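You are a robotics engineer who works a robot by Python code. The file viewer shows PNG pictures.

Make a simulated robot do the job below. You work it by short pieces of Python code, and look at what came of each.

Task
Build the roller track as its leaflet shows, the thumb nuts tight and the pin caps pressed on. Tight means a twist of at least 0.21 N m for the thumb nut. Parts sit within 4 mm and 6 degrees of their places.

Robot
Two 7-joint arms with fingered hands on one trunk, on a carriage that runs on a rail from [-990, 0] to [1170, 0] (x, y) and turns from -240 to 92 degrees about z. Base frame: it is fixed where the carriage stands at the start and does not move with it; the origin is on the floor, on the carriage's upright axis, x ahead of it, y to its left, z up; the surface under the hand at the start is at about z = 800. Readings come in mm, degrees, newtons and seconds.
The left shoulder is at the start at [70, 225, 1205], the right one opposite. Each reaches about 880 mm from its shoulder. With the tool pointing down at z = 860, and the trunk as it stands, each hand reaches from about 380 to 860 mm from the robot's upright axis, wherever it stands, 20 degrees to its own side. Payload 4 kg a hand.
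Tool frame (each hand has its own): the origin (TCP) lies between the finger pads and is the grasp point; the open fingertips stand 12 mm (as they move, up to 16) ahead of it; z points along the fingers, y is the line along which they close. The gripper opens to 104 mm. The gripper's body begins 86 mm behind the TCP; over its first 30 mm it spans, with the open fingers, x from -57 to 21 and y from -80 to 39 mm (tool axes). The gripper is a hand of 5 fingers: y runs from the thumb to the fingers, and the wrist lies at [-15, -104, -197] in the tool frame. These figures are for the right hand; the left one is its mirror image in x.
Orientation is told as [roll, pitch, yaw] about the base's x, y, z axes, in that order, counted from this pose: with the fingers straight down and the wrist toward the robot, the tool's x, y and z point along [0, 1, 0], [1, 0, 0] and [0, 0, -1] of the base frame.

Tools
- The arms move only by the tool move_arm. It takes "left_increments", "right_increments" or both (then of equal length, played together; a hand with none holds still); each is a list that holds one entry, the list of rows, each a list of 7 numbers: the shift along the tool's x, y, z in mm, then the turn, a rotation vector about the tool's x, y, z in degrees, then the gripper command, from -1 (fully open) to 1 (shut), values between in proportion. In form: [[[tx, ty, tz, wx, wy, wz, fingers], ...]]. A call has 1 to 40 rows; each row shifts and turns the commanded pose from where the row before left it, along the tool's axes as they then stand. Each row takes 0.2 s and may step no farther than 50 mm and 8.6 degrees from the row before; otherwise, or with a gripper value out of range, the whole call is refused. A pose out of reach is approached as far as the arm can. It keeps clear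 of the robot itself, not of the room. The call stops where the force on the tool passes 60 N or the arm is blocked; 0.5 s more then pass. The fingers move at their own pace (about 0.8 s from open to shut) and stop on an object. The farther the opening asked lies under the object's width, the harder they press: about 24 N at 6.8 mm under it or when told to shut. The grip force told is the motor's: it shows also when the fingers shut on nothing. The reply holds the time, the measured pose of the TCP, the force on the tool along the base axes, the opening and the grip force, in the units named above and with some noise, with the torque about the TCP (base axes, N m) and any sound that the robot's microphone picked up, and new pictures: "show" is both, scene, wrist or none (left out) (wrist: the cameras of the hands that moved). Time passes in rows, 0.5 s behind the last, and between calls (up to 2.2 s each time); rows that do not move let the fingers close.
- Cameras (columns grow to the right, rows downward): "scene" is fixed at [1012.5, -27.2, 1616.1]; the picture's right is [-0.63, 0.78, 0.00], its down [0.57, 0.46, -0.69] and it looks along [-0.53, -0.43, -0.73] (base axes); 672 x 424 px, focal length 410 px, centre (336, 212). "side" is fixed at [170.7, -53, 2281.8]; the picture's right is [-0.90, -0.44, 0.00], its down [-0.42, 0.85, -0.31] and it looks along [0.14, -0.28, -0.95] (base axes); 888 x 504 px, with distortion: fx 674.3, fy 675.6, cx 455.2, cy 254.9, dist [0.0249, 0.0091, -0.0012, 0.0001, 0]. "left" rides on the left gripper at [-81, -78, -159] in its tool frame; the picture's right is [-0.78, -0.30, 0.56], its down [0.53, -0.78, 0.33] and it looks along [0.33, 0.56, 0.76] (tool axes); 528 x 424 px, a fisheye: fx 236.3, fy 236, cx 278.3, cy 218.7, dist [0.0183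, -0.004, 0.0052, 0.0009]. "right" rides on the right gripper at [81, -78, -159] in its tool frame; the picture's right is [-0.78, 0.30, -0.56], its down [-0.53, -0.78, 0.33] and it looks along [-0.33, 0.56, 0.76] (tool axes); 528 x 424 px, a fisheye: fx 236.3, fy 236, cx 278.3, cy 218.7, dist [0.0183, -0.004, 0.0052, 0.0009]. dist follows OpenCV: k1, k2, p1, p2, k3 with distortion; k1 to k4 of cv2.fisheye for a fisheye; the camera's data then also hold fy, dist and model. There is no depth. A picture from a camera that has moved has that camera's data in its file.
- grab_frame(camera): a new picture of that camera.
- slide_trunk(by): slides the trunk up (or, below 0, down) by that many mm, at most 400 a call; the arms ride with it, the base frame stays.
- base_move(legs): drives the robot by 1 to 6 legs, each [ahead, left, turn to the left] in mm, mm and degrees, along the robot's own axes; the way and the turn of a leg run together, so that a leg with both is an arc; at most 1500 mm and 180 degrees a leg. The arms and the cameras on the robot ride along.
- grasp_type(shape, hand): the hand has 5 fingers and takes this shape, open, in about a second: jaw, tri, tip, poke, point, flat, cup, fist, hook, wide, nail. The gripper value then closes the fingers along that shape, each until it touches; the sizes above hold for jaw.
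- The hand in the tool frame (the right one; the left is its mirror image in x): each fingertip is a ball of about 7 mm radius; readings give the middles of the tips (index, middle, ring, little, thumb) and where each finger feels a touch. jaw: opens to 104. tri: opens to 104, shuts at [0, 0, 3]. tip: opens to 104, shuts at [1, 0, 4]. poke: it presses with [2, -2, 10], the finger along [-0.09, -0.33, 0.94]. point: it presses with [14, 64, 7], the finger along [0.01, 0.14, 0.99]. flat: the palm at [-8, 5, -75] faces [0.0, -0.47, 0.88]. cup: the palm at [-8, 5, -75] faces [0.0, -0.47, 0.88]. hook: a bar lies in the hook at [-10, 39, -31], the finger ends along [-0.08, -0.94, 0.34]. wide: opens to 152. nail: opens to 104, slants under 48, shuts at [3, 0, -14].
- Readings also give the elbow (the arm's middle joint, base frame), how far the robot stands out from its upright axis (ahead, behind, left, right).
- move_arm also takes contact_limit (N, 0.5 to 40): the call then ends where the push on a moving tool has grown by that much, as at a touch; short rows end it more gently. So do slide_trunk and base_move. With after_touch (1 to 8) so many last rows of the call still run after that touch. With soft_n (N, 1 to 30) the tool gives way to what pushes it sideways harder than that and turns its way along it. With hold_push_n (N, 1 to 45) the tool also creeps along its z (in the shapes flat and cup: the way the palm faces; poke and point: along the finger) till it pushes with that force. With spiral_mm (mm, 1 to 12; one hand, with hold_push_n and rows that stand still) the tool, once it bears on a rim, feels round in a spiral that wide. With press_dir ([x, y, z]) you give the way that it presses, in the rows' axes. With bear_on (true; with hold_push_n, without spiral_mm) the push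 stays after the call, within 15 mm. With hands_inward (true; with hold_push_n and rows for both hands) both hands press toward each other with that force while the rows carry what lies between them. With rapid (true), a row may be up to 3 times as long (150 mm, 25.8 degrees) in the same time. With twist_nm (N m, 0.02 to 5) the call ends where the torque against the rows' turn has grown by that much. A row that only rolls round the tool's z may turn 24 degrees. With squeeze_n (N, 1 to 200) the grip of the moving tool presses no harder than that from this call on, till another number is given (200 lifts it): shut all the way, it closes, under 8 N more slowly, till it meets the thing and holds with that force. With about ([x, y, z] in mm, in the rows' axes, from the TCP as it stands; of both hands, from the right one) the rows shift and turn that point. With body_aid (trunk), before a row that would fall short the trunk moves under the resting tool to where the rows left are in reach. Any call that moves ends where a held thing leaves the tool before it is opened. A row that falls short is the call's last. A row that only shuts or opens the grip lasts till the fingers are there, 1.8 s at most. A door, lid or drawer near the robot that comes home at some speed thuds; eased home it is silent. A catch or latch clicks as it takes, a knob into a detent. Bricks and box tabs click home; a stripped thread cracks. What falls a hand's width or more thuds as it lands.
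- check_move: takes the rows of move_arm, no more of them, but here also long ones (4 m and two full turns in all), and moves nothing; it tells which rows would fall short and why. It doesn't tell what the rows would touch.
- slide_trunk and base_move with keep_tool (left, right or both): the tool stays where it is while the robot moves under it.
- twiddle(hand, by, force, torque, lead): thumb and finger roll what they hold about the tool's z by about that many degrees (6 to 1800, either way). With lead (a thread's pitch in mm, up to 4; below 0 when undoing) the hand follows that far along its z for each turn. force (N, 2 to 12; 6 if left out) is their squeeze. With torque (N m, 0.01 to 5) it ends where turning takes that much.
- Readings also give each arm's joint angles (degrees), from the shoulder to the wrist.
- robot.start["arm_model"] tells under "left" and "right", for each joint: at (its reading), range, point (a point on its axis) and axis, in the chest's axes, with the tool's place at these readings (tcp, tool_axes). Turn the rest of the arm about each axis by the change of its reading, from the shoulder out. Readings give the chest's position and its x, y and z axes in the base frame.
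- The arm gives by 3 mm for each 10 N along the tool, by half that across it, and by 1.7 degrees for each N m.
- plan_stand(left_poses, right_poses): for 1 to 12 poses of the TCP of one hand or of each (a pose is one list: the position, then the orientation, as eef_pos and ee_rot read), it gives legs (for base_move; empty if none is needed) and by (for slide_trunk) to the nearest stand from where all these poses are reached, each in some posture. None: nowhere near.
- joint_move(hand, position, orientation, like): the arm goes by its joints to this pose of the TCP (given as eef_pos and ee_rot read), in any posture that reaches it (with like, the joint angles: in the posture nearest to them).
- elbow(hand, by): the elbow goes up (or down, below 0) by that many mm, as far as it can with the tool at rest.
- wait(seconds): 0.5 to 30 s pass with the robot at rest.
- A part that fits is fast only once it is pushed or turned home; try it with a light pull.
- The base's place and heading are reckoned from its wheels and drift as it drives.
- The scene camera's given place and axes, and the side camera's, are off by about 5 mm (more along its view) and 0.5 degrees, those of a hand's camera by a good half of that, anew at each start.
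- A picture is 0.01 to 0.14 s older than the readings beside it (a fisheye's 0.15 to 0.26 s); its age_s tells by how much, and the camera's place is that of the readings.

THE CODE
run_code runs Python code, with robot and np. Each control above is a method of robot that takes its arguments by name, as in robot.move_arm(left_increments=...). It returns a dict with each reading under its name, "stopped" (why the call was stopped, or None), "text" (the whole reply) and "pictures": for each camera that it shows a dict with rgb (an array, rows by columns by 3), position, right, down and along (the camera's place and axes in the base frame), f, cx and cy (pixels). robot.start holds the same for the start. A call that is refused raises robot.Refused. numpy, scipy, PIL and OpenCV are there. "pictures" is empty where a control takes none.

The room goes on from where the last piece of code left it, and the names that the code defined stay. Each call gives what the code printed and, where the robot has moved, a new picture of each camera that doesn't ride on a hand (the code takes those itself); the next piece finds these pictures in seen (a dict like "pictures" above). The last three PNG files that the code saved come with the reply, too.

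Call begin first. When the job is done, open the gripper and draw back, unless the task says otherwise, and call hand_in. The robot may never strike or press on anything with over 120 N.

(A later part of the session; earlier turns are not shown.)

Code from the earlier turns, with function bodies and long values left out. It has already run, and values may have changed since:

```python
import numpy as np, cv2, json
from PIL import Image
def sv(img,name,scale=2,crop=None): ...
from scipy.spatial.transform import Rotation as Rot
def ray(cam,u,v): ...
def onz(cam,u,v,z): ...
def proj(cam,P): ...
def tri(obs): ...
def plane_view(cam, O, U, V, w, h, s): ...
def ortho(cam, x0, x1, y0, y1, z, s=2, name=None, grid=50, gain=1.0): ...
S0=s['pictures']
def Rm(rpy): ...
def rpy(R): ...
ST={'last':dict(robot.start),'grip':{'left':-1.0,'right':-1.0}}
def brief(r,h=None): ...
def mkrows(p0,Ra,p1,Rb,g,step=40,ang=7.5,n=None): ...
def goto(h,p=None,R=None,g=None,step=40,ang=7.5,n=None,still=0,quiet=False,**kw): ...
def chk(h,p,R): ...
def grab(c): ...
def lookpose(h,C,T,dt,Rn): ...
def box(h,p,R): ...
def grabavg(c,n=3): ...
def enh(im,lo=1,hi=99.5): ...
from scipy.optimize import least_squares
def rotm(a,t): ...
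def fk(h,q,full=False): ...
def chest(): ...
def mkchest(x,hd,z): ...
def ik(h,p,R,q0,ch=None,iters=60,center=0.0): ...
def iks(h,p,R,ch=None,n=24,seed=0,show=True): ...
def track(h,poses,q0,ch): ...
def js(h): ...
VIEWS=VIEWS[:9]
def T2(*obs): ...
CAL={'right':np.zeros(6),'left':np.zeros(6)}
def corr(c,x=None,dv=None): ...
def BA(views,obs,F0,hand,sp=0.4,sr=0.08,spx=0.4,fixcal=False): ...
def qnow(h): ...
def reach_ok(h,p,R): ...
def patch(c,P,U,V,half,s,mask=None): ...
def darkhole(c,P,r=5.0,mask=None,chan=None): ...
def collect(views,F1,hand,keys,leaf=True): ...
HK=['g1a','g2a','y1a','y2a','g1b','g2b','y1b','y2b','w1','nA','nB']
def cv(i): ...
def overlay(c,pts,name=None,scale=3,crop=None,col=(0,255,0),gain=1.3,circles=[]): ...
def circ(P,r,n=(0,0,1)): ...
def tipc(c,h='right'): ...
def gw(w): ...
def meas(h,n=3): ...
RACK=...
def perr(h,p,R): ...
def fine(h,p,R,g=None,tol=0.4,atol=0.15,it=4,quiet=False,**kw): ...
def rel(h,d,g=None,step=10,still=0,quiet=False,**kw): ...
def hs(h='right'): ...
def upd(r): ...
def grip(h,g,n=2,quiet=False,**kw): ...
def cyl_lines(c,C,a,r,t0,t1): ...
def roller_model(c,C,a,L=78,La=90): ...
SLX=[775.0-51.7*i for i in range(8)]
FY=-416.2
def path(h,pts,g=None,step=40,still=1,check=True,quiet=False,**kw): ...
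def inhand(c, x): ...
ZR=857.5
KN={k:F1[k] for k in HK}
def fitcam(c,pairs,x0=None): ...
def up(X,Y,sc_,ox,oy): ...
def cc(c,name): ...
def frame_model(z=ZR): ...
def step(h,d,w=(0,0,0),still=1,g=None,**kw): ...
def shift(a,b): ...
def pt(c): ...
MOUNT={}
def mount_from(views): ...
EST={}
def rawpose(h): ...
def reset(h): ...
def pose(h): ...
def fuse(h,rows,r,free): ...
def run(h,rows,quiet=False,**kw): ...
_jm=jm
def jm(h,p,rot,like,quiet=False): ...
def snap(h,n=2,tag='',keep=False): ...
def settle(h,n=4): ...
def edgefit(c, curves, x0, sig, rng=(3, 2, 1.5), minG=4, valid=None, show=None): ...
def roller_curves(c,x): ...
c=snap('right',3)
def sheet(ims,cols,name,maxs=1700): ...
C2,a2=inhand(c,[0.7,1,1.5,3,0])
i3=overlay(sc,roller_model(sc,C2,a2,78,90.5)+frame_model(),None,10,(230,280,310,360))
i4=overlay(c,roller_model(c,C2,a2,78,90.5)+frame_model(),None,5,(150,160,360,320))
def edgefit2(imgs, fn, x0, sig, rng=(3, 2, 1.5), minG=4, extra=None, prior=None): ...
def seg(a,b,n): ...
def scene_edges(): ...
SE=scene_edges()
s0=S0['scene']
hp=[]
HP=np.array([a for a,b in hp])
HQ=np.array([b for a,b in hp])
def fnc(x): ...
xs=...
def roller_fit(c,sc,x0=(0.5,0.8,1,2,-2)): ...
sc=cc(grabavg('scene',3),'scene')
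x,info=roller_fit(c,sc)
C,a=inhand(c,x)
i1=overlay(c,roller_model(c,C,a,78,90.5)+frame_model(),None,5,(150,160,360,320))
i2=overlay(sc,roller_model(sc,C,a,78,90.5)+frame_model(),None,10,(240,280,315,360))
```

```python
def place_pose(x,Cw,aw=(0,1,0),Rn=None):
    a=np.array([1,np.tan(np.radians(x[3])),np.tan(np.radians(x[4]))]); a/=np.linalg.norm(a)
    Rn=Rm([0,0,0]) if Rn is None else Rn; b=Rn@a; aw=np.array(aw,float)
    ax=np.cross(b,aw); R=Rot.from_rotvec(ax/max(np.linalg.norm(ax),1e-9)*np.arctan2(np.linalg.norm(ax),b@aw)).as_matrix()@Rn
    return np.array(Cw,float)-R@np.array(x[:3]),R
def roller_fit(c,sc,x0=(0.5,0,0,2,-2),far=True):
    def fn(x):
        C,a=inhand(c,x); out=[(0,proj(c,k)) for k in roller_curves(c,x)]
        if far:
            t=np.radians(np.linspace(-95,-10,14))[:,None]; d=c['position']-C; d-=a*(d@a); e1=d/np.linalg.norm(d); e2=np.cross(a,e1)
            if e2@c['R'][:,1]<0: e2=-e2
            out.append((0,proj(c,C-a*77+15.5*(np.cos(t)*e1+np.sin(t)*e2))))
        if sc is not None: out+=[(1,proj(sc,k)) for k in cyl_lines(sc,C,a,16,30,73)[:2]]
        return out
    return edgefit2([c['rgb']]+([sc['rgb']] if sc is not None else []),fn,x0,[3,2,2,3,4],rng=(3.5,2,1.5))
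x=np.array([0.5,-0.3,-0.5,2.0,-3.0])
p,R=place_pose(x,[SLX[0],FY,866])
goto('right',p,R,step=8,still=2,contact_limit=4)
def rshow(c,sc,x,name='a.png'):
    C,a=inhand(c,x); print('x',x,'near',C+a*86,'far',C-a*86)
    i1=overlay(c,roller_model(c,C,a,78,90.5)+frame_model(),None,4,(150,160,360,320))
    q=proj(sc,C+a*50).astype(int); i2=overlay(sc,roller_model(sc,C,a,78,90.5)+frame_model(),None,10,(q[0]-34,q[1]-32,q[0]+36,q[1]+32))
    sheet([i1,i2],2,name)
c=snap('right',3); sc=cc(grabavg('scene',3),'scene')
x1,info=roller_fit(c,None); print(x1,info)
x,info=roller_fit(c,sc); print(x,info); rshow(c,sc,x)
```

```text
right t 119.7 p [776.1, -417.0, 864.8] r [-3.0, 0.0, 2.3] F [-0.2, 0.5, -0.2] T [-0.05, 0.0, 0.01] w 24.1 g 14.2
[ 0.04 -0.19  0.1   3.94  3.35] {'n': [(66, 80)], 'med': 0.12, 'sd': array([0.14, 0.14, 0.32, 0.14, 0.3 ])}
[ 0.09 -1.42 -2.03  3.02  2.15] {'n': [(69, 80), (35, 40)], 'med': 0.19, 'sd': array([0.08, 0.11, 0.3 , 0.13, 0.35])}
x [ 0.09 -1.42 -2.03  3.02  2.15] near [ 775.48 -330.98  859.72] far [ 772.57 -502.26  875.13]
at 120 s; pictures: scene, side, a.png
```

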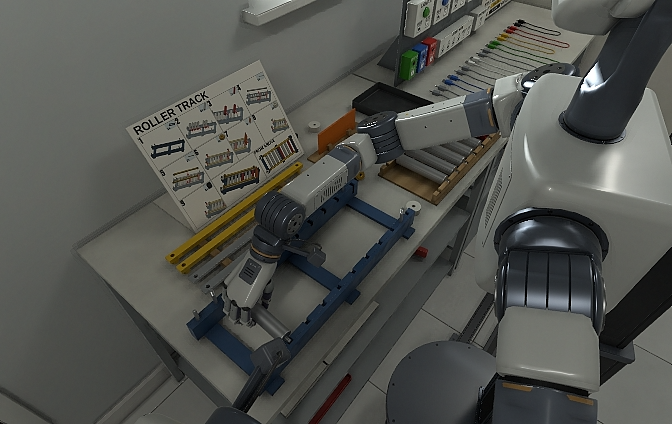

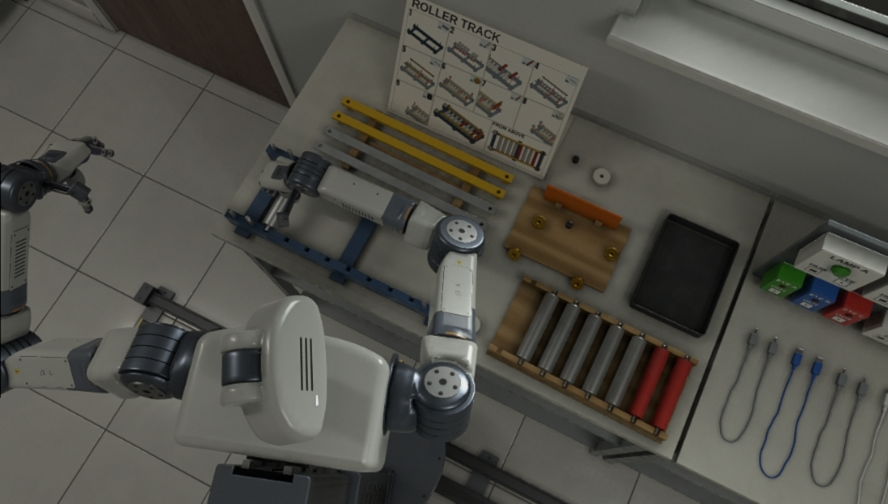

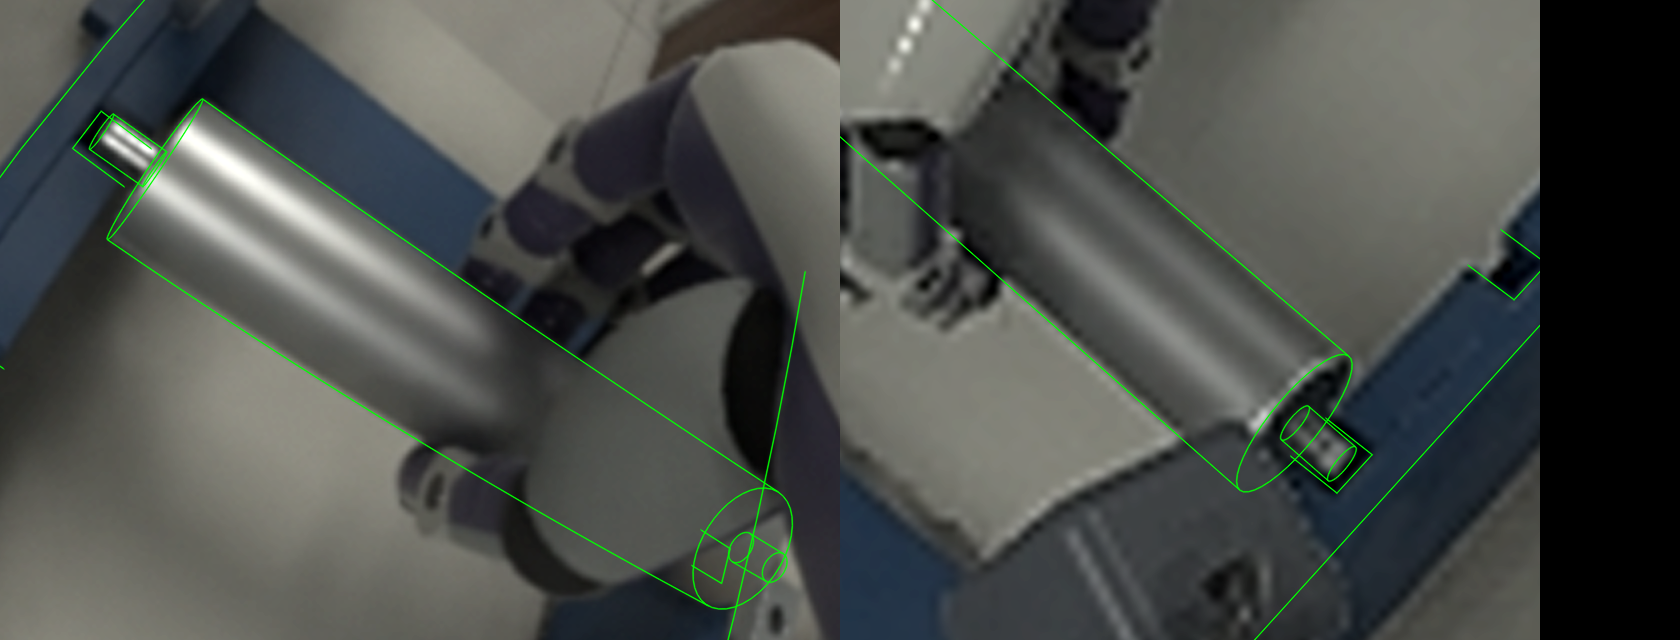

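```python
def force(h,s=0.6):
    r=upd(robot.wait(seconds=s)); return np.array(r[h+'_force']),np.array(r[h+'_ft_torque'])
print(force('right',1))
for i in range(4):
    step('right',(0,0.8,0),still=0); print(pose('right')[0],force('right',0.8))
c=snap('right',3); x1,info=roller_fit(c,None,x); print(x1,info); sc=cc(grabavg('scene',3),'scene'); rshow(c,sc,x1)
```

```text
(array([-0.5,  0.4, -0.2]), array([-0.08,  0.  , -0.03]))
[ 775.6  -416.    865.49] (array([ 0.2,  0.5, -1.6]), array([-0.01, -0.01,  0.01]))
[ 775.7  -415.38  865.61] (array([ 1.6, -0.2, -1.7]), array([-0.02, -0.05,  0.01]))
[ 775.7  -414.47  865.55] (array([-0.8, -0.2, -2.9]), array([-0.02, -0.04,  0.01]))
[ 775.67 -413.68  865.5 ] (array([-0.4,  0.3, -1.2]), array([-0.02,  0.04,  0.  ]))
[-0.55 -0.31 -0.26  3.71  0.86] {'n': [(73, 80)], 'med': 0.08, 'sd': array([0.06, 0.14, 0.29, 0.13, 0.24])}
x [-0.55 -0.31 -0.26  3.71  0.86] near [ 777.71 -328.45  860.15] far [ 773.05 -500.02  871.42]
at 126 s; pictures: scene, side, a.png
```

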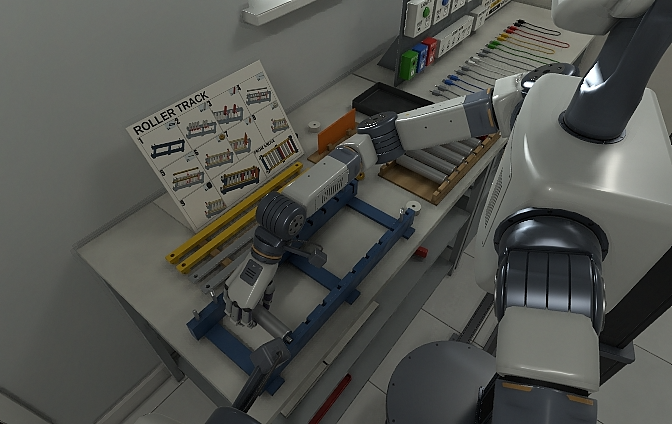

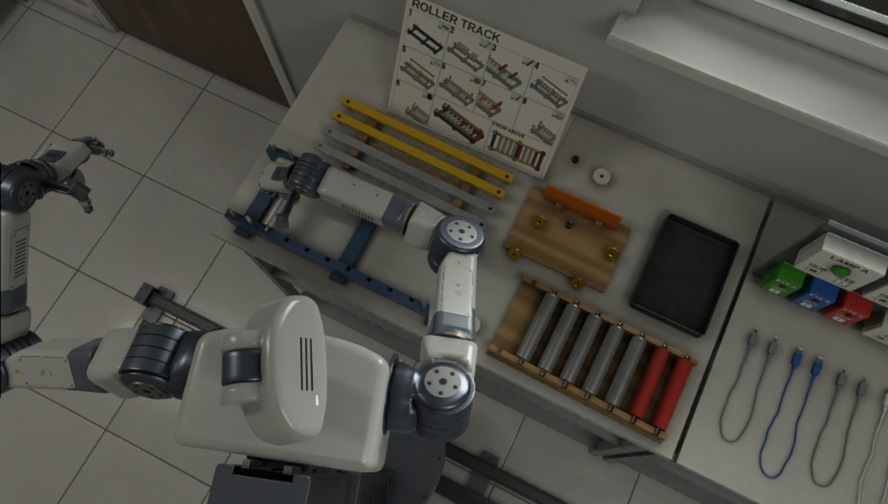

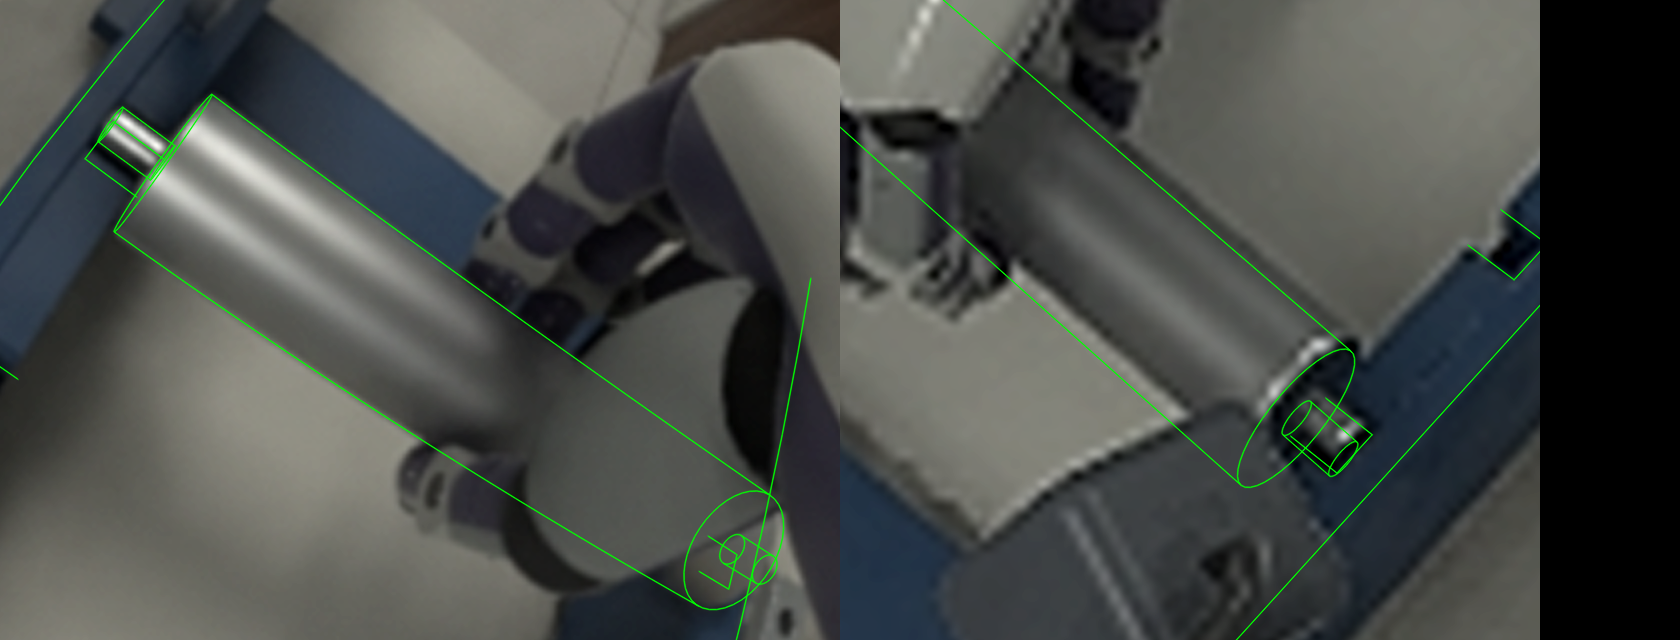

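```python
goto('right',[775.5,-414.6,865.5],[-1,0,3.3],still=1)
r=rel('right',[0,0,-18],step=1.5,contact_limit=3); print(force('right',1))
c=snap('right',3); sc=cc(grabavg('scene',3),'scene'); x1,info=roller_fit(c,sc,x1); print(x1,info); rshow(c,sc,x1)
```

```text
right t 126.9 p [775.7, -415.5, 866.8] r [-1.2, -0.1, 3.3] F [0.0, 0.5, -2.5] T [-0.03, -0.04, -0.01] w 23.6 g 12.9
right t 128.5 p [774.0, -414.9, 860.4] r [-1.2, -0.1, 3.2] F [0.9, -0.5, -2.0] T [0.01, -0.01, -0.06] w 23.6 g 12.8
  STOPPED: stopped in row 6 (right hand): the force on the tool changed by as much as was asked; the commanded pose now lies on the row's line, as far along as the tool got
(array([ 0.1, -0.2, -1.7]), array([ 0.01,  0.  , -0.04]))
[-0.52 -0.8  -1.29  3.81 -0.03] {'n': [(78, 80), (36, 40)], 'med': 0.16, 'sd': array([0.07, 0.08, 0.14, 0.09, 0.16])}
x [-0.52 -0.8  -1.29  3.81 -0.03] near [ 774.15 -329.46  859.96] far [ 772.31 -501.41  863.44]
at 130 s; pictures: scene, side, a.png
```

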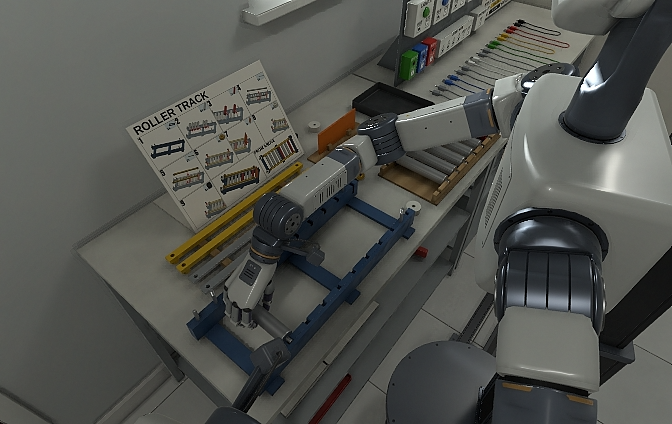

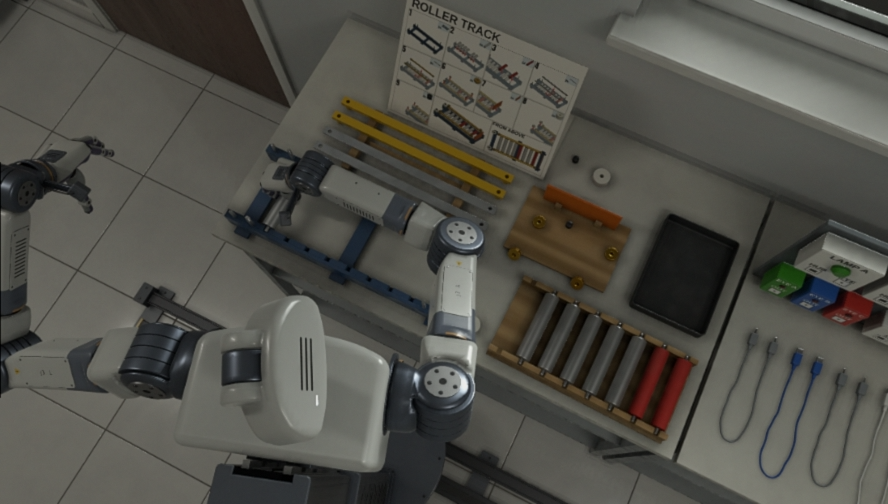

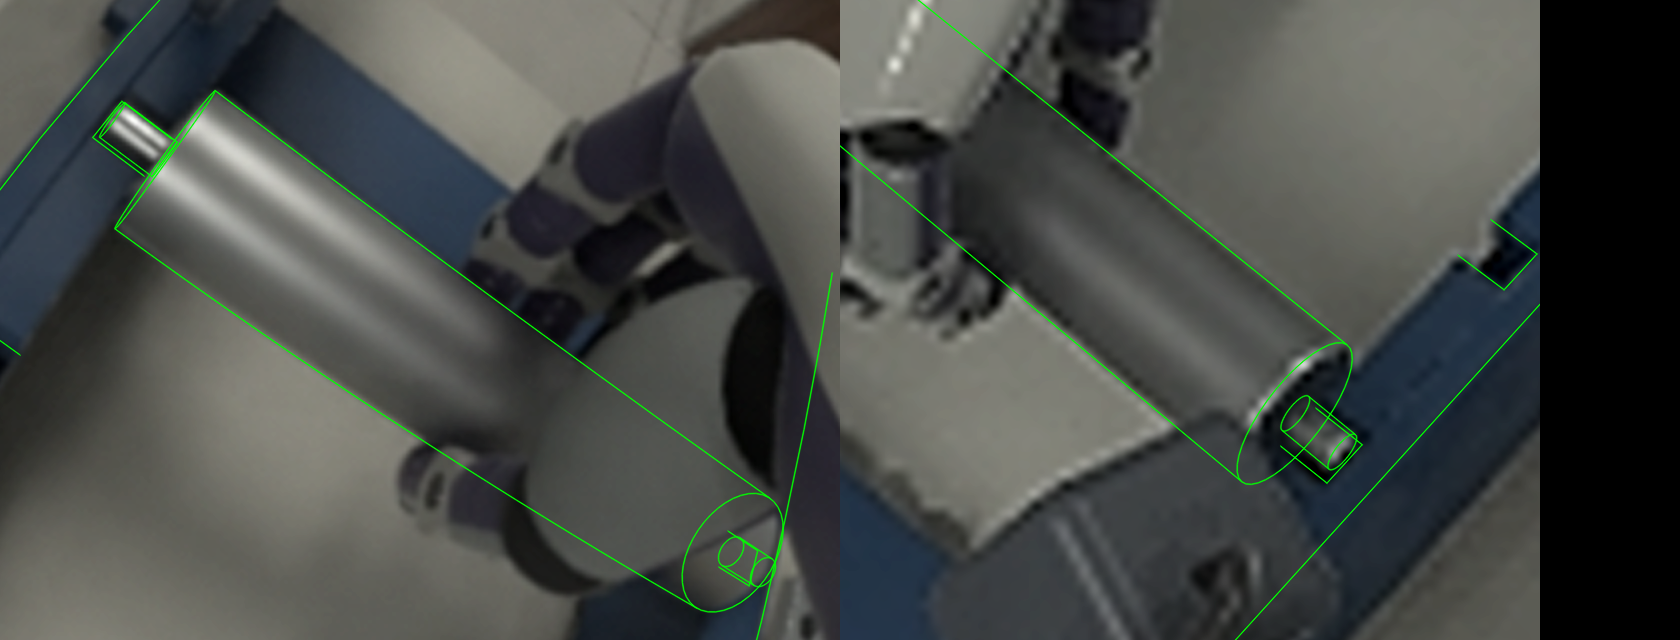

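```python
step('right',(1.5,-0.4,0.5),(0,0,0.4),still=1)
r=rel('right',[0,0,-14],step=1.5,contact_limit=5); print(force('right',1)); hs()
c=snap('right',3); sc=cc(grabavg('scene',3),'scene'); x1,info=roller_fit(c,sc,x1); print(x1,info); rshow(c,sc,x1)
```

```text
right t 132.8 p [776.6, -416.1, 849.9] r [-1.2, -0.1, 3.7] F [0.1, 0.1, -1.6] T [-0.03, 0.0, 0.04] w 23.9 g 12.4
  STOPPED: stopped in row 10 (right hand): the force on the tool changed by as much as was asked; the commanded pose now lies on the row's line, as far along as the tool got
(array([ 0.3,  0. , -2.8]), array([-0.02, -0.02,  0.02]))
  tips [[5.8, 19.7, 3.6], [-11.1, 18.4, 4.0], [-28.4, 19.6, 0.2], [-42.7, 16.1, -13.4], [-1.4, -19.9, 2.5]] touch [[6.0, 15.0, 2.1], [-10.8, 14.2, 2.0], [-26.6, 13.7, -0.6], None, [-1.3, -15.2, 1.5]]
[-0.9  -1.03 -2.8   3.04 -1.97] {'n': [(75, 80), (34, 40)], 'med': 0.16, 'sd': array([0.07, 0.09, 0.15, 0.08, 0.15])}
x [-0.9  -1.03 -2.8   3.04 -1.97] near [ 774.62 -331.02  853.88] far [ 776.62 -503.    851.55]
at 134 s; pictures: scene, side, a.png
```

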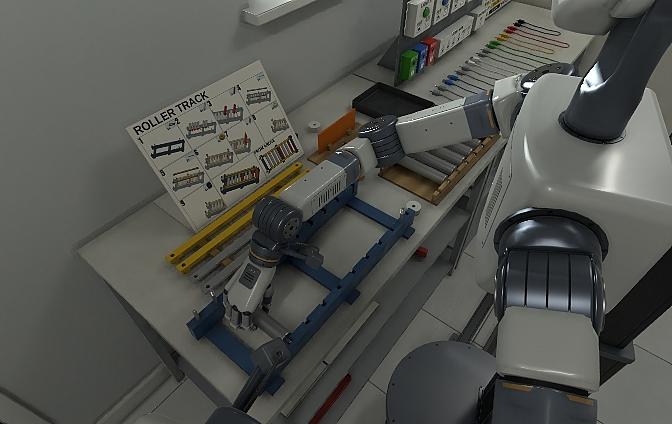

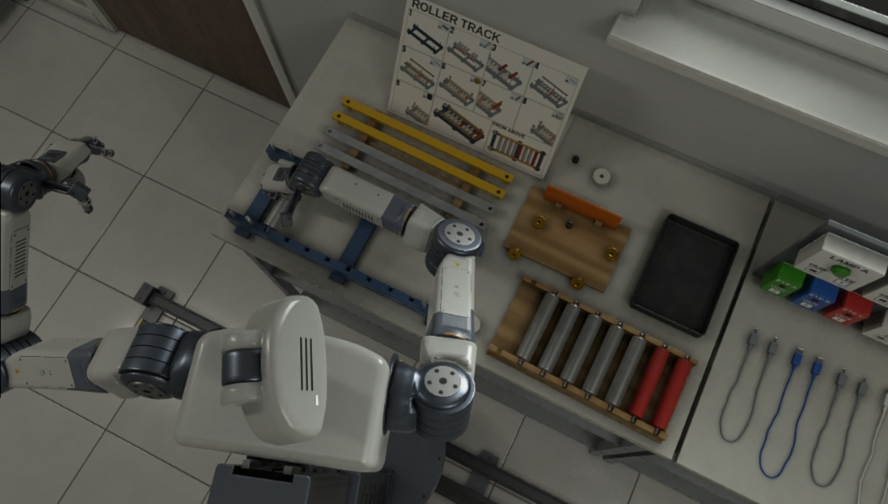

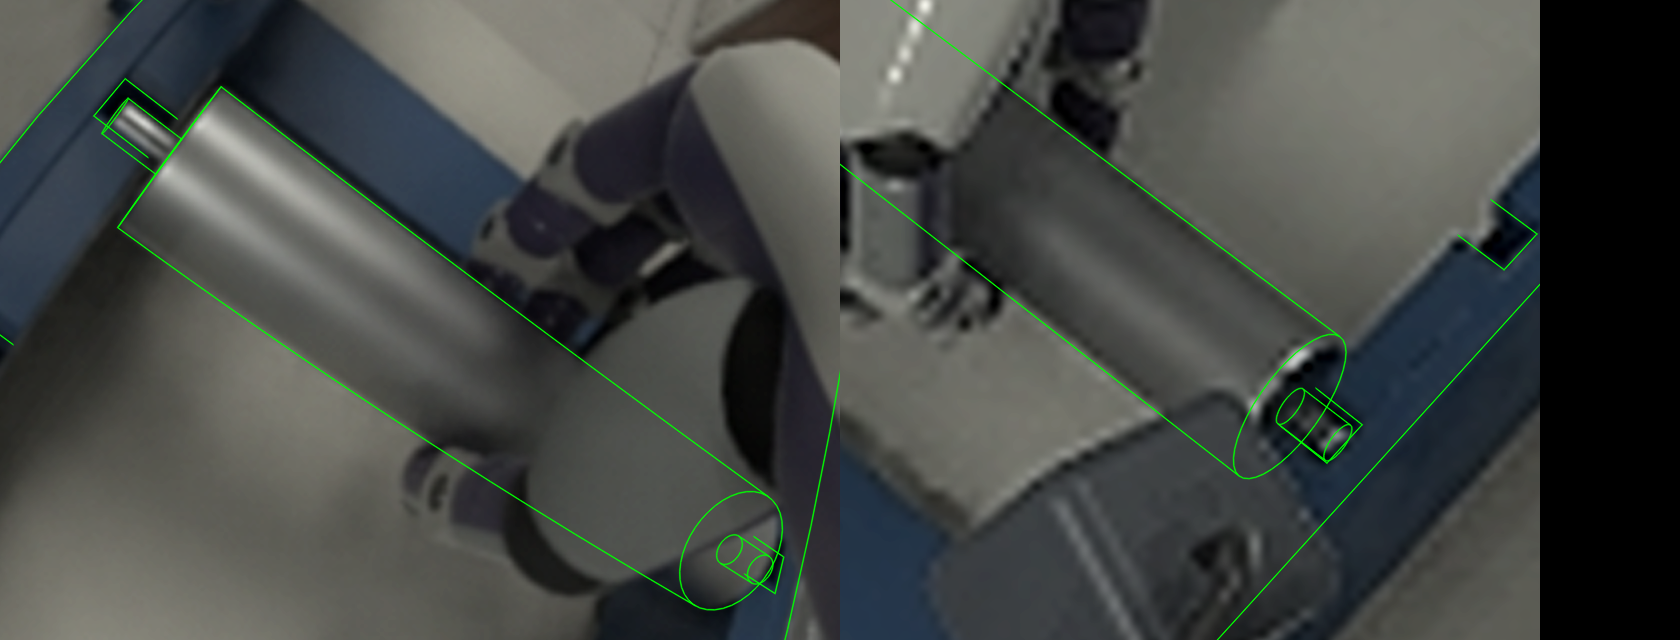

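```python
grip('right',gw(38),3); hs()
rel('right',[0,0,30],step=6); goto('right',[740,-440,950],[0,0,0],step=30,still=2)
c=snap('right',3); sc=cc(grabavg('scene',3),'scene')
Cs=np.array([SLX[0],FY,851.5])
i1=overlay(c,roller_model(c,Cs,[0,1,0],79,91)+frame_model(),None,4,(60,150,330,330))
q=proj(sc,Cs).astype(int); i2=overlay(sc,roller_model(sc,Cs,[0,1,0],79,91)+frame_model(),None,8,(q[0]-50,q[1]-45,q[0]+50,q[1]+45))
sheet([i1,i2],2,'a.png')
```

```text
right t 135.1 p [775.7, -414.4, 850.1] r [-1.2, -0.1, 3.7] F [0.5, -0.2, -0.4] T [0.01, 0.02, 0.02] w 36.6 g 0.0
  tips [[6.5, 26.3, 4.0], [-10.4, 26.2, 3.7], [-28.3, 27.2, 0.1], [-43.1, 28.0, -12.6], [-0.2, -27.4, 3.0]] touch None
right t 136.5 p [775.4, -416.9, 881.1] r [-1.2, -0.1, 3.7] F [-0.3, -0.2, 0.1] T [-0.01, 0.0, 0.01] w 36.6 g 0.1
right t 137.6 p [738.7, -438.9, 949.3] r [0.0, 0.1, -0.1] F [-0.4, -0.1, -0.9] T [0.0, 0.02, 0.01] w 36.6 g 0.1
at 138 s; pictures: scene, side, a.png
```

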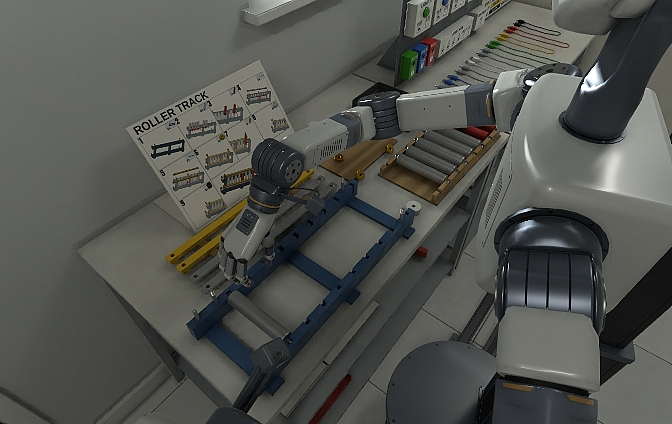

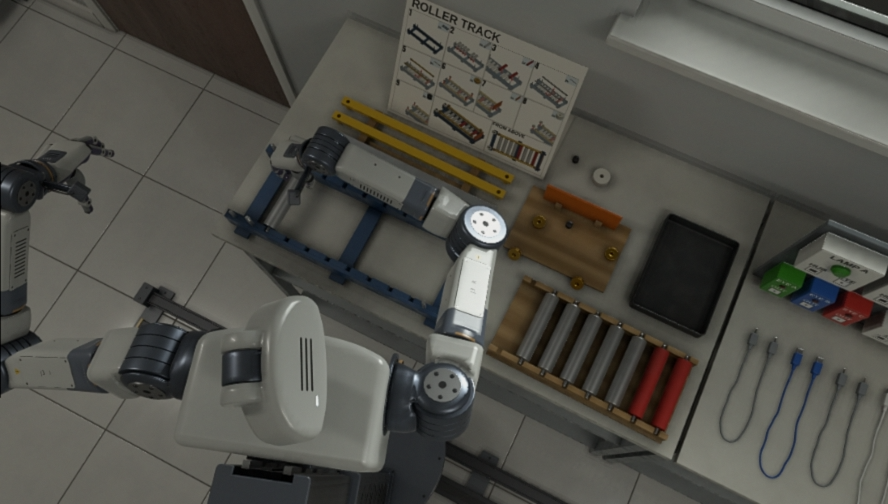

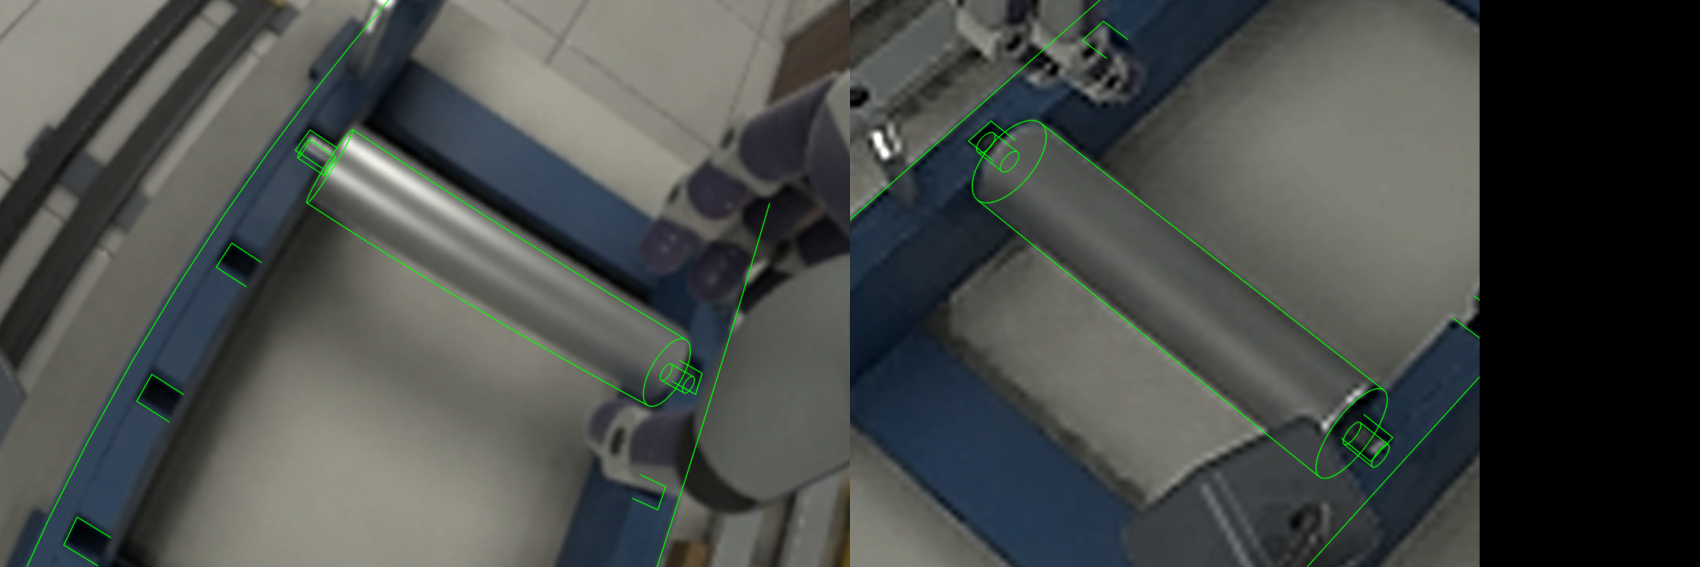

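```python
FILLED={0}
def frame_off(c,skip=()):
    L=[]; cx=c['position'][0]
    for i,x in enumerate(SLX):
        if i in FILLED or i in skip or not -75<x-cx<130: continue
        L+=[seg([x+5,FY+83,ZR],[x+5,FY+90,ZR],5),seg([x-5,FY+83,ZR],[x-5,FY+90,ZR],5),seg([x-3,FY+92.3,ZR],[x+3,FY+92.3,ZR],4)]
    L.append(seg([max(cx-60,400),FY+100,ZR],[min(cx+110,790),FY+100,ZR],16))
    x,info=edgefit2([c['rgb']],lambda x:[(0,proj(c,k+[x[0],x[1],0])) for k in L],[0,0],[1.5,1.5],rng=(2,1.5))
    return x,info
def pick_roller(i):
    P=RACK[i]; ST['grip']['right']=gw(37)
    p0,_=pose('right'); pts=[]
    if p0[0]>480: pts.append(([450,-440,950],[0,0,0]))
    pts+=[([P[0],P[1]-5,950],[0,0,-1.4]),(P+[1,1,36],[0,0,-1.4])]
    r=path('right',pts,step=35,quiet=True)
    if r is None: return False
    js('right'); settle('right',2); goto('right',P+[1,1,36],[0,0,-1.4],quiet=True)
    r=goto('right',P+[1,1,2],[0,0,-1.4],step=4,contact_limit=5); hs()
    if pose('right')[0][2]>834: print('too high'); return False
    grip('right',gw(20),3); hs()
    rel('right',[0,0,20],step=5,quiet=True); r=rel('right',[0,0,100],step=25,still=2); hs()
    return abs(r['right_width']-24)<3
def to_slot(k,z=886):
    p0,_=pose('right')
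    r=path('right',[([p0[0],-425,950],[0,0,0]),([min(450,SLX[k]),-435,950],[0,0,2]),([SLX[k],FY,950],[0,0,3]),([SLX[k],FY,z],[0,0,3])],step=30,still=2); js('right')
    return r
def look_roller(k,x0,show=False):
    c=snap('right',2); sc=cc(grabavg('scene',3),'scene'); fo,fi=frame_off(c,skip=(k,))
    x,info=roller_fit(c,sc,x0); C,a=inhand(c,x)
    print('frame off',fo,fi['n'],'| x',x,info['n'],info['med'],'near',C+a*86,'far',C-a*86)
    if show: rshow(c,sc,x)
    return x,fo
ok=pick_roller(1); print(ok)
if ok:
    to_slot(1); x,fo=look_roller(1,[0,-0.8,-1.5,3,-1],True)
```

```text
right q [47.6, 105.3, -84.7, 119.4, 128.8, -39.7, -86.7] elbow [-96.6, -191.3, 1253.4]
right t 146.1 p [142.2, -404.2, 832.2] r [-0.1, 0.3, -1.3] F [0.9, 0.2, 0.6] T [-0.07, 0.05, 0.0] w 35.2 g 0.1
  tips [[6.7, 25.6, 4.0], [-11.6, 25.2, 3.8], [-28.0, 26.1, 0.3], [-43.1, 28.0, -12.6], [0.1, -25.9, 2.9]] touch [None, None, None, None, [0.3, -37.1, -4.6]]
right t 147.6 p [141.8, -403.2, 831.2] r [-0.1, 0.2, -1.2] F [-2.0, 0.0, -0.6] T [0.0, 0.01, 0.15] w 24.4 g 17.5
  tips [[6.2, 20.3, 3.9], [-10.5, 19.5, 3.7], [-28.7, 20.2, 0.9], [-43.2, 17.9, -13.1], [0.6, -21.3, 2.6]] touch [[5.3, 16.0, 3.6], [-11.6, 15.2, 2.5], [-28.5, 15.7, 0.2], None, [-0.5, -16.5, 2.4]]
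right t 150.4 p [139.9, -403.7, 951.1] r [-0.1, 0.1, -1.2] F [0.5, -0.4, -1.3] T [-0.04, 0.02, 0.02] w 24.1 g 16.5
  tips [[5.5, 21.3, 4.2], [-10.5, 19.5, 3.7], [-28.1, 20.5, -0.1], [-43.2, 17.9, -13.1], [0.5, -20.2, 2.8]] touch [[5.4, 16.1, 3.5], [-10.8, 15.2, 4.0], [-26.8, 15.2, -0.6], None, [0.1, -15.7, 2.2]]
True
right t 156.1 p [723.9, -415.0, 888.7] r [0.2, 0.2, 3.1] F [1.0, -0.2, -1.6] T [0.0, 0.0, -0.01] w 24.0 g 15.1
right q [62.4, 8.4, -76.2, 88.2, 62.6, -60.7, -0.4] elbow [299.8, -433.3, 1053.8]
frame off [0.2  0.72] [(44, 58)] | x [ 1.53 -0.89  0.47  3.21  2.66] [(69, 80), (40, 40)] 0.14 near [ 723.06 -327.73  884.16] far [ 722.66 -499.56  891.75]
x [ 1.53 -0.89  0.47  3.21  2.66] near [ 723.06 -327.73  884.16] far [ 722.66 -499.56  891.75]
at 156 s; pictures: scene, side, a.png
```

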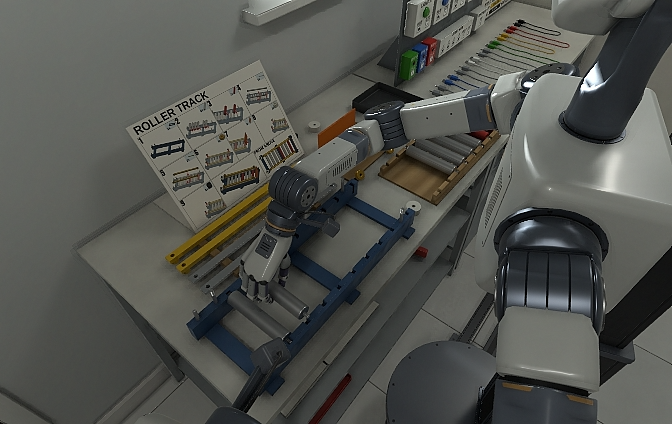

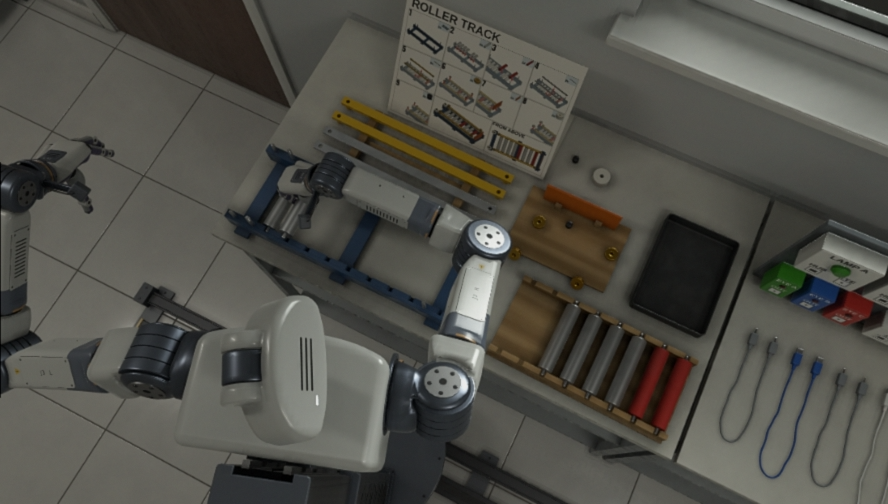

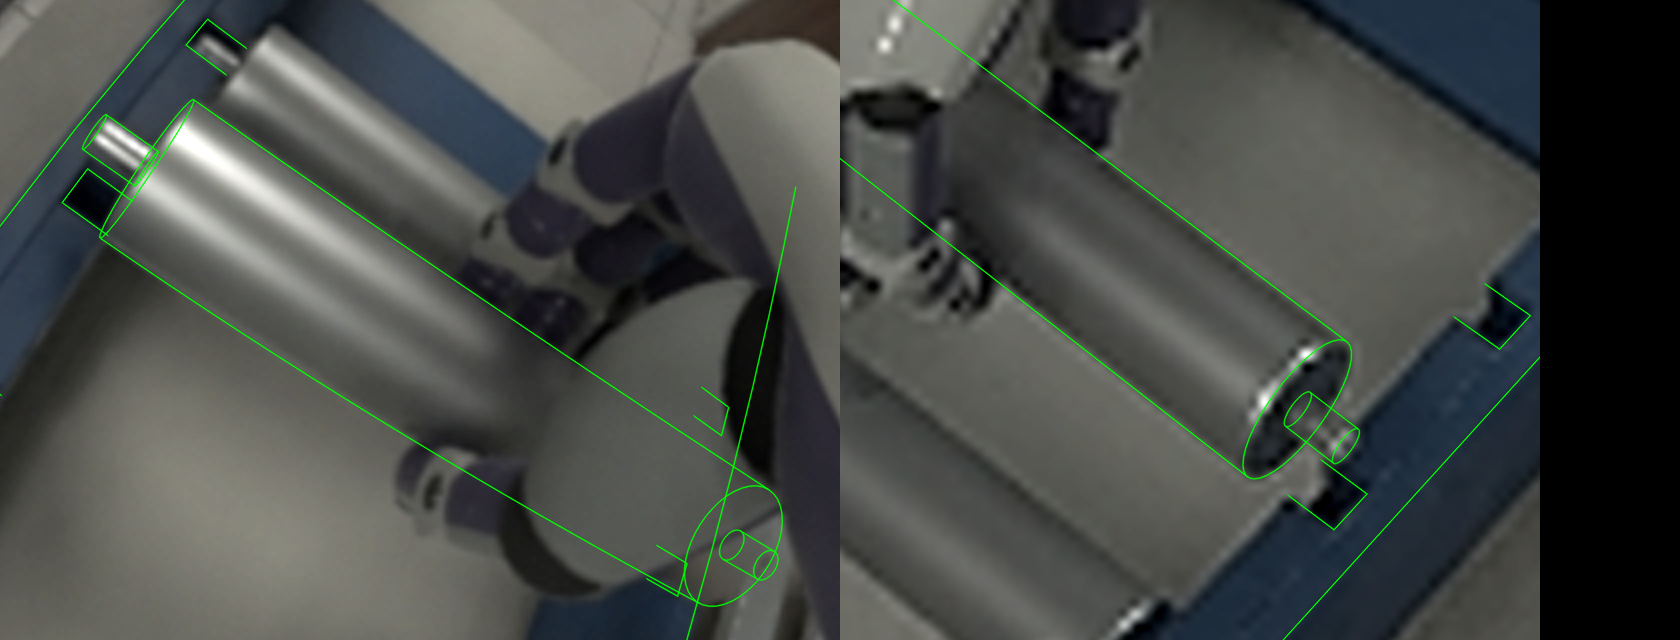

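```python
def insert_roller(k,x,fo):
    def tgt(z): return [SLX[k]+0.7*fo[0]+0.3,FY+0.4+0.7*fo[1],z]
    p,R=place_pose(x,tgt(877)); goto('right',p,R,step=6,still=1,quiet=True)
    x,fo=look_roller(k,x); p,R=place_pose(x,tgt(876)); goto('right',p,R,still=1,quiet=True)
    p,R=place_pose(x,tgt(864.5)); r=goto('right',p,R,step=2,still=1,contact_limit=3)
    for tr in range(4):
        x,fo=look_roller(k,x); C,a=inhand(dict(tcp=pose('right')[0],R=pose('right')[1]),x)
        if tr and C[2]<854.5 and abs(a[2])<0.045: return True,x
        if abs(a[2])>0.05 and tr<3: print('tilted',a)
        p,R=place_pose(x,tgt(C[2]+(0.8 if tr else 0))); goto('right',p,R,still=1,quiet=True)
        p,R=place_pose(x,tgt(847)); r=goto('right',p,R,step=1.5,contact_limit=5); hs()
    return False,x
def release_roller(k):
    grip('right',gw(34),3); hs(); rel('right',[0,0,30],step=5,quiet=True); rel('right',[0,0,70],step=25,still=2,quiet=True); FILLED.add(k)
def seat_view(ks,name='a.png'):
    c=snap('right',2); sc=cc(grabavg('scene',2),'scene'); M=lambda c:sum([roller_model(c,[SLX[k],FY,851.5],[0,1,0],79,91) for k in ks],[])
    q=proj(sc,[SLX[ks[-1]],FY,851]).astype(int)
    sheet([overlay(c,M(c),None,3.5,(90,130,350,330)),overlay(sc,M(sc),None,7,(q[0]-55,q[1]-50,q[0]+55,q[1]+50))],2,name)
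ok,x=insert_roller(1,x,fo); print(ok)
if ok: release_roller(1); seat_view([0,1])
```

```text
frame off [0.14 1.49] [(44, 58)] | x [ 0.94 -1.02  0.83  2.11  2.18] [(66, 80), (40, 40)] 0.17 near [ 722.21 -329.89  876.82] far [ 725.36 -501.86  875.18]
right t 158.9 p [724.4, -418.7, 863.1] r [1.9, -0.1, 2.1] F [0.7, -0.4, -1.4] T [0.01, -0.04, -0.01] w 24.1 g 15.2
frame off [0.46 0.19] [(15, 58)] | x [ 0.41 -0.52  1.12  1.8   2.45] [(62, 80), (38, 40)] 0.14 near [ 723.65 -330.02  863.13] far [ 724.6  -502.01  864.13]
right t 161.6 p [724.1, -416.2, 861.3] r [2.4, -0.6, 1.4] F [-2.8, -0.4, 1.0] T [-0.04, -0.08, -0.01] w 25.0 g 19.1
  STOPPED: stopped in row 6 (right hand): the force on the tool changed by as much as was asked; the commanded pose now lies on the row's line, as far along as the tool got
  tips [[5.6, 20.0, 4.3], [-10.7, 18.8, 3.1], [-27.5, 20.5, -0.7], [-43.2, 17.9, -13.1], [0.3, -21.1, 3.1]] touch [[6.3, 16.1, 2.7], [-11.3, 14.8, 2.9], [-26.8, 14.2, -0.9], None, [-0.3, -15.7, 2.1]]
frame off [-0.04  0.02] [(16, 58)] | x [ 0.79 -1.2   0.79  2.27  2.91] [(58, 80), (34, 40)] 0.14 near [ 724.2  -329.42  859.8 ] far [ 721.59 -501.4   861.26]
right t 163.7 p [723.9, -417.0, 859.0] r [2.7, -0.3, 2.5] F [-4.7, 0.9, 1.3] T [-0.06, -0.13, -0.01] w 25.0 g 16.5
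  STOPPED: stopped in row 5 (right hand): the force on the tool changed by as much as was asked; the commanded pose now lies on the row's line, as far along as the tool got
  tips [[7.0, 20.2, 4.4], [-11.7, 19.4, 3.2], [-26.4, 18.8, 0.4], [-43.2, 17.9, -13.1], [0.3, -21.1, 3.1]] touch [[7.2, 14.9, 2.6], [-10.8, 14.2, 2.1], [-27.1, 13.7, -0.9], None, [0.6, -15.9, 1.4]]
frame off [0.09 0.23] [(42, 58)] | x [ 0.79 -1.69  0.21  2.88  3.81] [(63, 80), (37, 40)] 0.13 near [ 722.75 -330.29  857.18] far [ 721.62 -502.26  860.45]
right t 165.7 p [723.7, -415.6, 859.9] r [4.0, -0.2, 2.6] F [-6.6, 0.0, 1.2] T [-0.05, -0.17, -0.03] w 24.7 g 15.9
  STOPPED: stopped in row 4 (right hand): the force on the tool changed by as much as was asked; the commanded pose now lies on the row's line, as far along as the tool got
  tips [[5.6, 19.1, 4.3], [-11.6, 18.3, 2.9], [-26.4, 18.8, 0.4], [-43.2, 17.9, -13.1], [-0.3, -22.7, 3.0]] touch [[6.2, 15.4, 3.5], [-10.8, 13.9, 1.9], [-26.7, 12.7, -0.4], None, [0.6, -16.9, 2.1]]
frame off [0.53 0.03] [(14, 58)] | x [ 0.7  -1.93  0.71  3.61  5.64] [(63, 80), (36, 40)] 0.14 near [ 723.23 -328.98  856.8 ] far [ 720.24 -500.89  861.67]
right t 168.0 p [726.0, -418.1, 860.5] r [5.6, -0.3, 3.3] F [-9.1, 0.8, 3.2] T [-0.08, -0.22, -0.09] w 24.6 g 13.6
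  STOPPED: stopped in row 5 (right hand): the force on the tool changed by as much as was asked; the commanded pose now lies on the row's line, as far along as the tool got
  tips [[6.4, 19.4, 3.8], [-11.4, 17.0, 3.7], [-27.2, 17.3, -0.3], [-43.2, 17.9, -13.1], [-1.1, -22.9, 3.2]] touch [[6.6, 14.0, 3.3], [-12.0, 39.1, -2.7], [-26.9, 12.2, -1.3], None, [-1.1, -18.1, 2.0]]
False
at 168 s; pictures: scene, side
```

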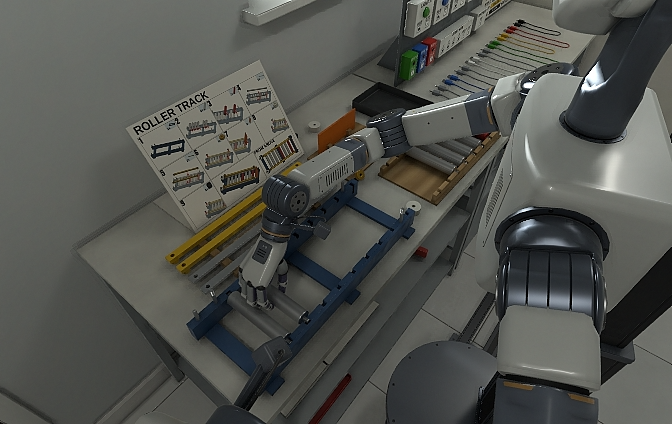

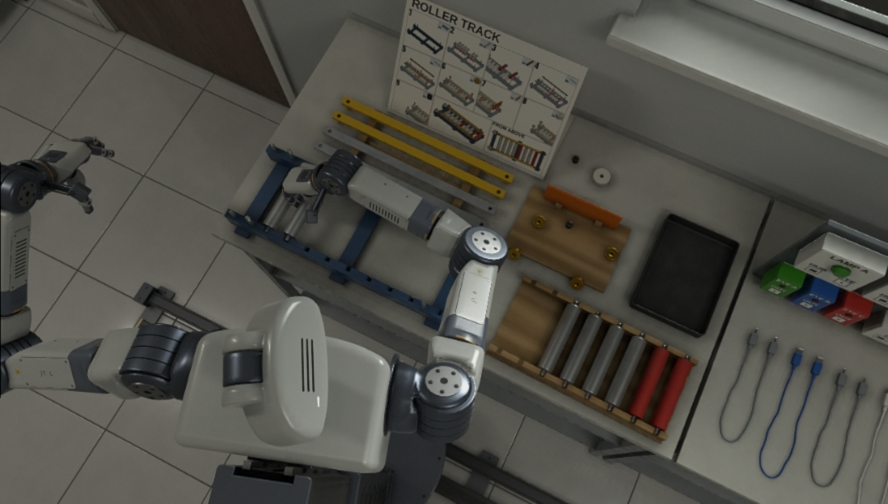

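```python
rel('right',[-0.5,0,6],step=2,still=2); hs(); settle('right',4)
x,fo=look_roller(1,x)
TILT=-18
def rpose(k,x,fo,z,tilt): return place_pose(x,[SLX[k]+0.7*fo[0]+0.3,FY+0.4+0.7*fo[1],z],Rn=Rm([0,tilt,0]))
p,R=rpose(1,x,fo,867,TILT); print(p,rpy(R))
goto('right',p,R,ang=3,still=2,contact_limit=4); hs(); js('right')
x,fo=look_roller(1,x,True)
```

```text
right t 169.5 p [727.0, -417.7, 865.7] r [5.6, 0.4, 3.8] F [-3.4, -1.2, 0.5] T [-0.02, -0.13, -0.04] w 24.4 g 16.5
  tips [[6.8, 19.8, 4.6], [-10.9, 18.8, 4.2], [-27.5, 18.6, 0.4], [-43.2, 17.9, -13.1], [0.2, -20.6, 3.6]] touch [[7.5, 14.7, 3.2], [-11.0, 14.4, 2.0], [-27.0, 14.3, -1.0], None, [0.4, -16.3, 1.7]]
frame off [ 0.79 -0.36] [(50, 58)] | x [ 0.9  -0.66  0.23  3.32  5.39] [(62, 80), (40, 40)] 0.13 near [ 726.42 -331.06  865.97] far [ 727.89 -503.05  865.39]
[ 724.78 -416.93  867.36] [  4.31 -18.12   3.47]
right t 173.5 p [725.8, -416.4, 866.6] r [4.5, -17.7, 3.7] F [0.0, 0.4, -2.0] T [-0.02, 0.01, 0.02] w 24.9 g 17.3
  tips [[5.8, 20.6, 4.3], [-10.7, 20.3, 4.4], [-27.9, 20.3, -0.7], [-41.2, 18.1, -12.1], [-0.1, -20.4, 3.3]] touch [[5.8, 15.9, 3.1], [-10.6, 14.8, 1.9], [-26.2, 13.4, 0.5], [-41.8, 13.0, -10.6], [-0.6, -15.7, 2.3]]
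right q [50.7, 14.9, -70.2, 89.7, 68.5, -43.4, -15.0] elbow [253.9, -407.9, 1002.9]
frame off [-0.27 -0.18] [(34, 58)] | x [ 0.77 -0.39  0.16  2.94  5.1 ] [(75, 80), (40, 40)] 0.15 near [ 723.86 -330.07  867.26] far [ 725.35 -502.06  866.71]
x [ 0.77 -0.39  0.16  2.94  5.1 ] near [ 723.86 -330.07  867.26] far [ 725.35 -502.06  866.71]
at 174 s; pictures: scene, side, a.png
```

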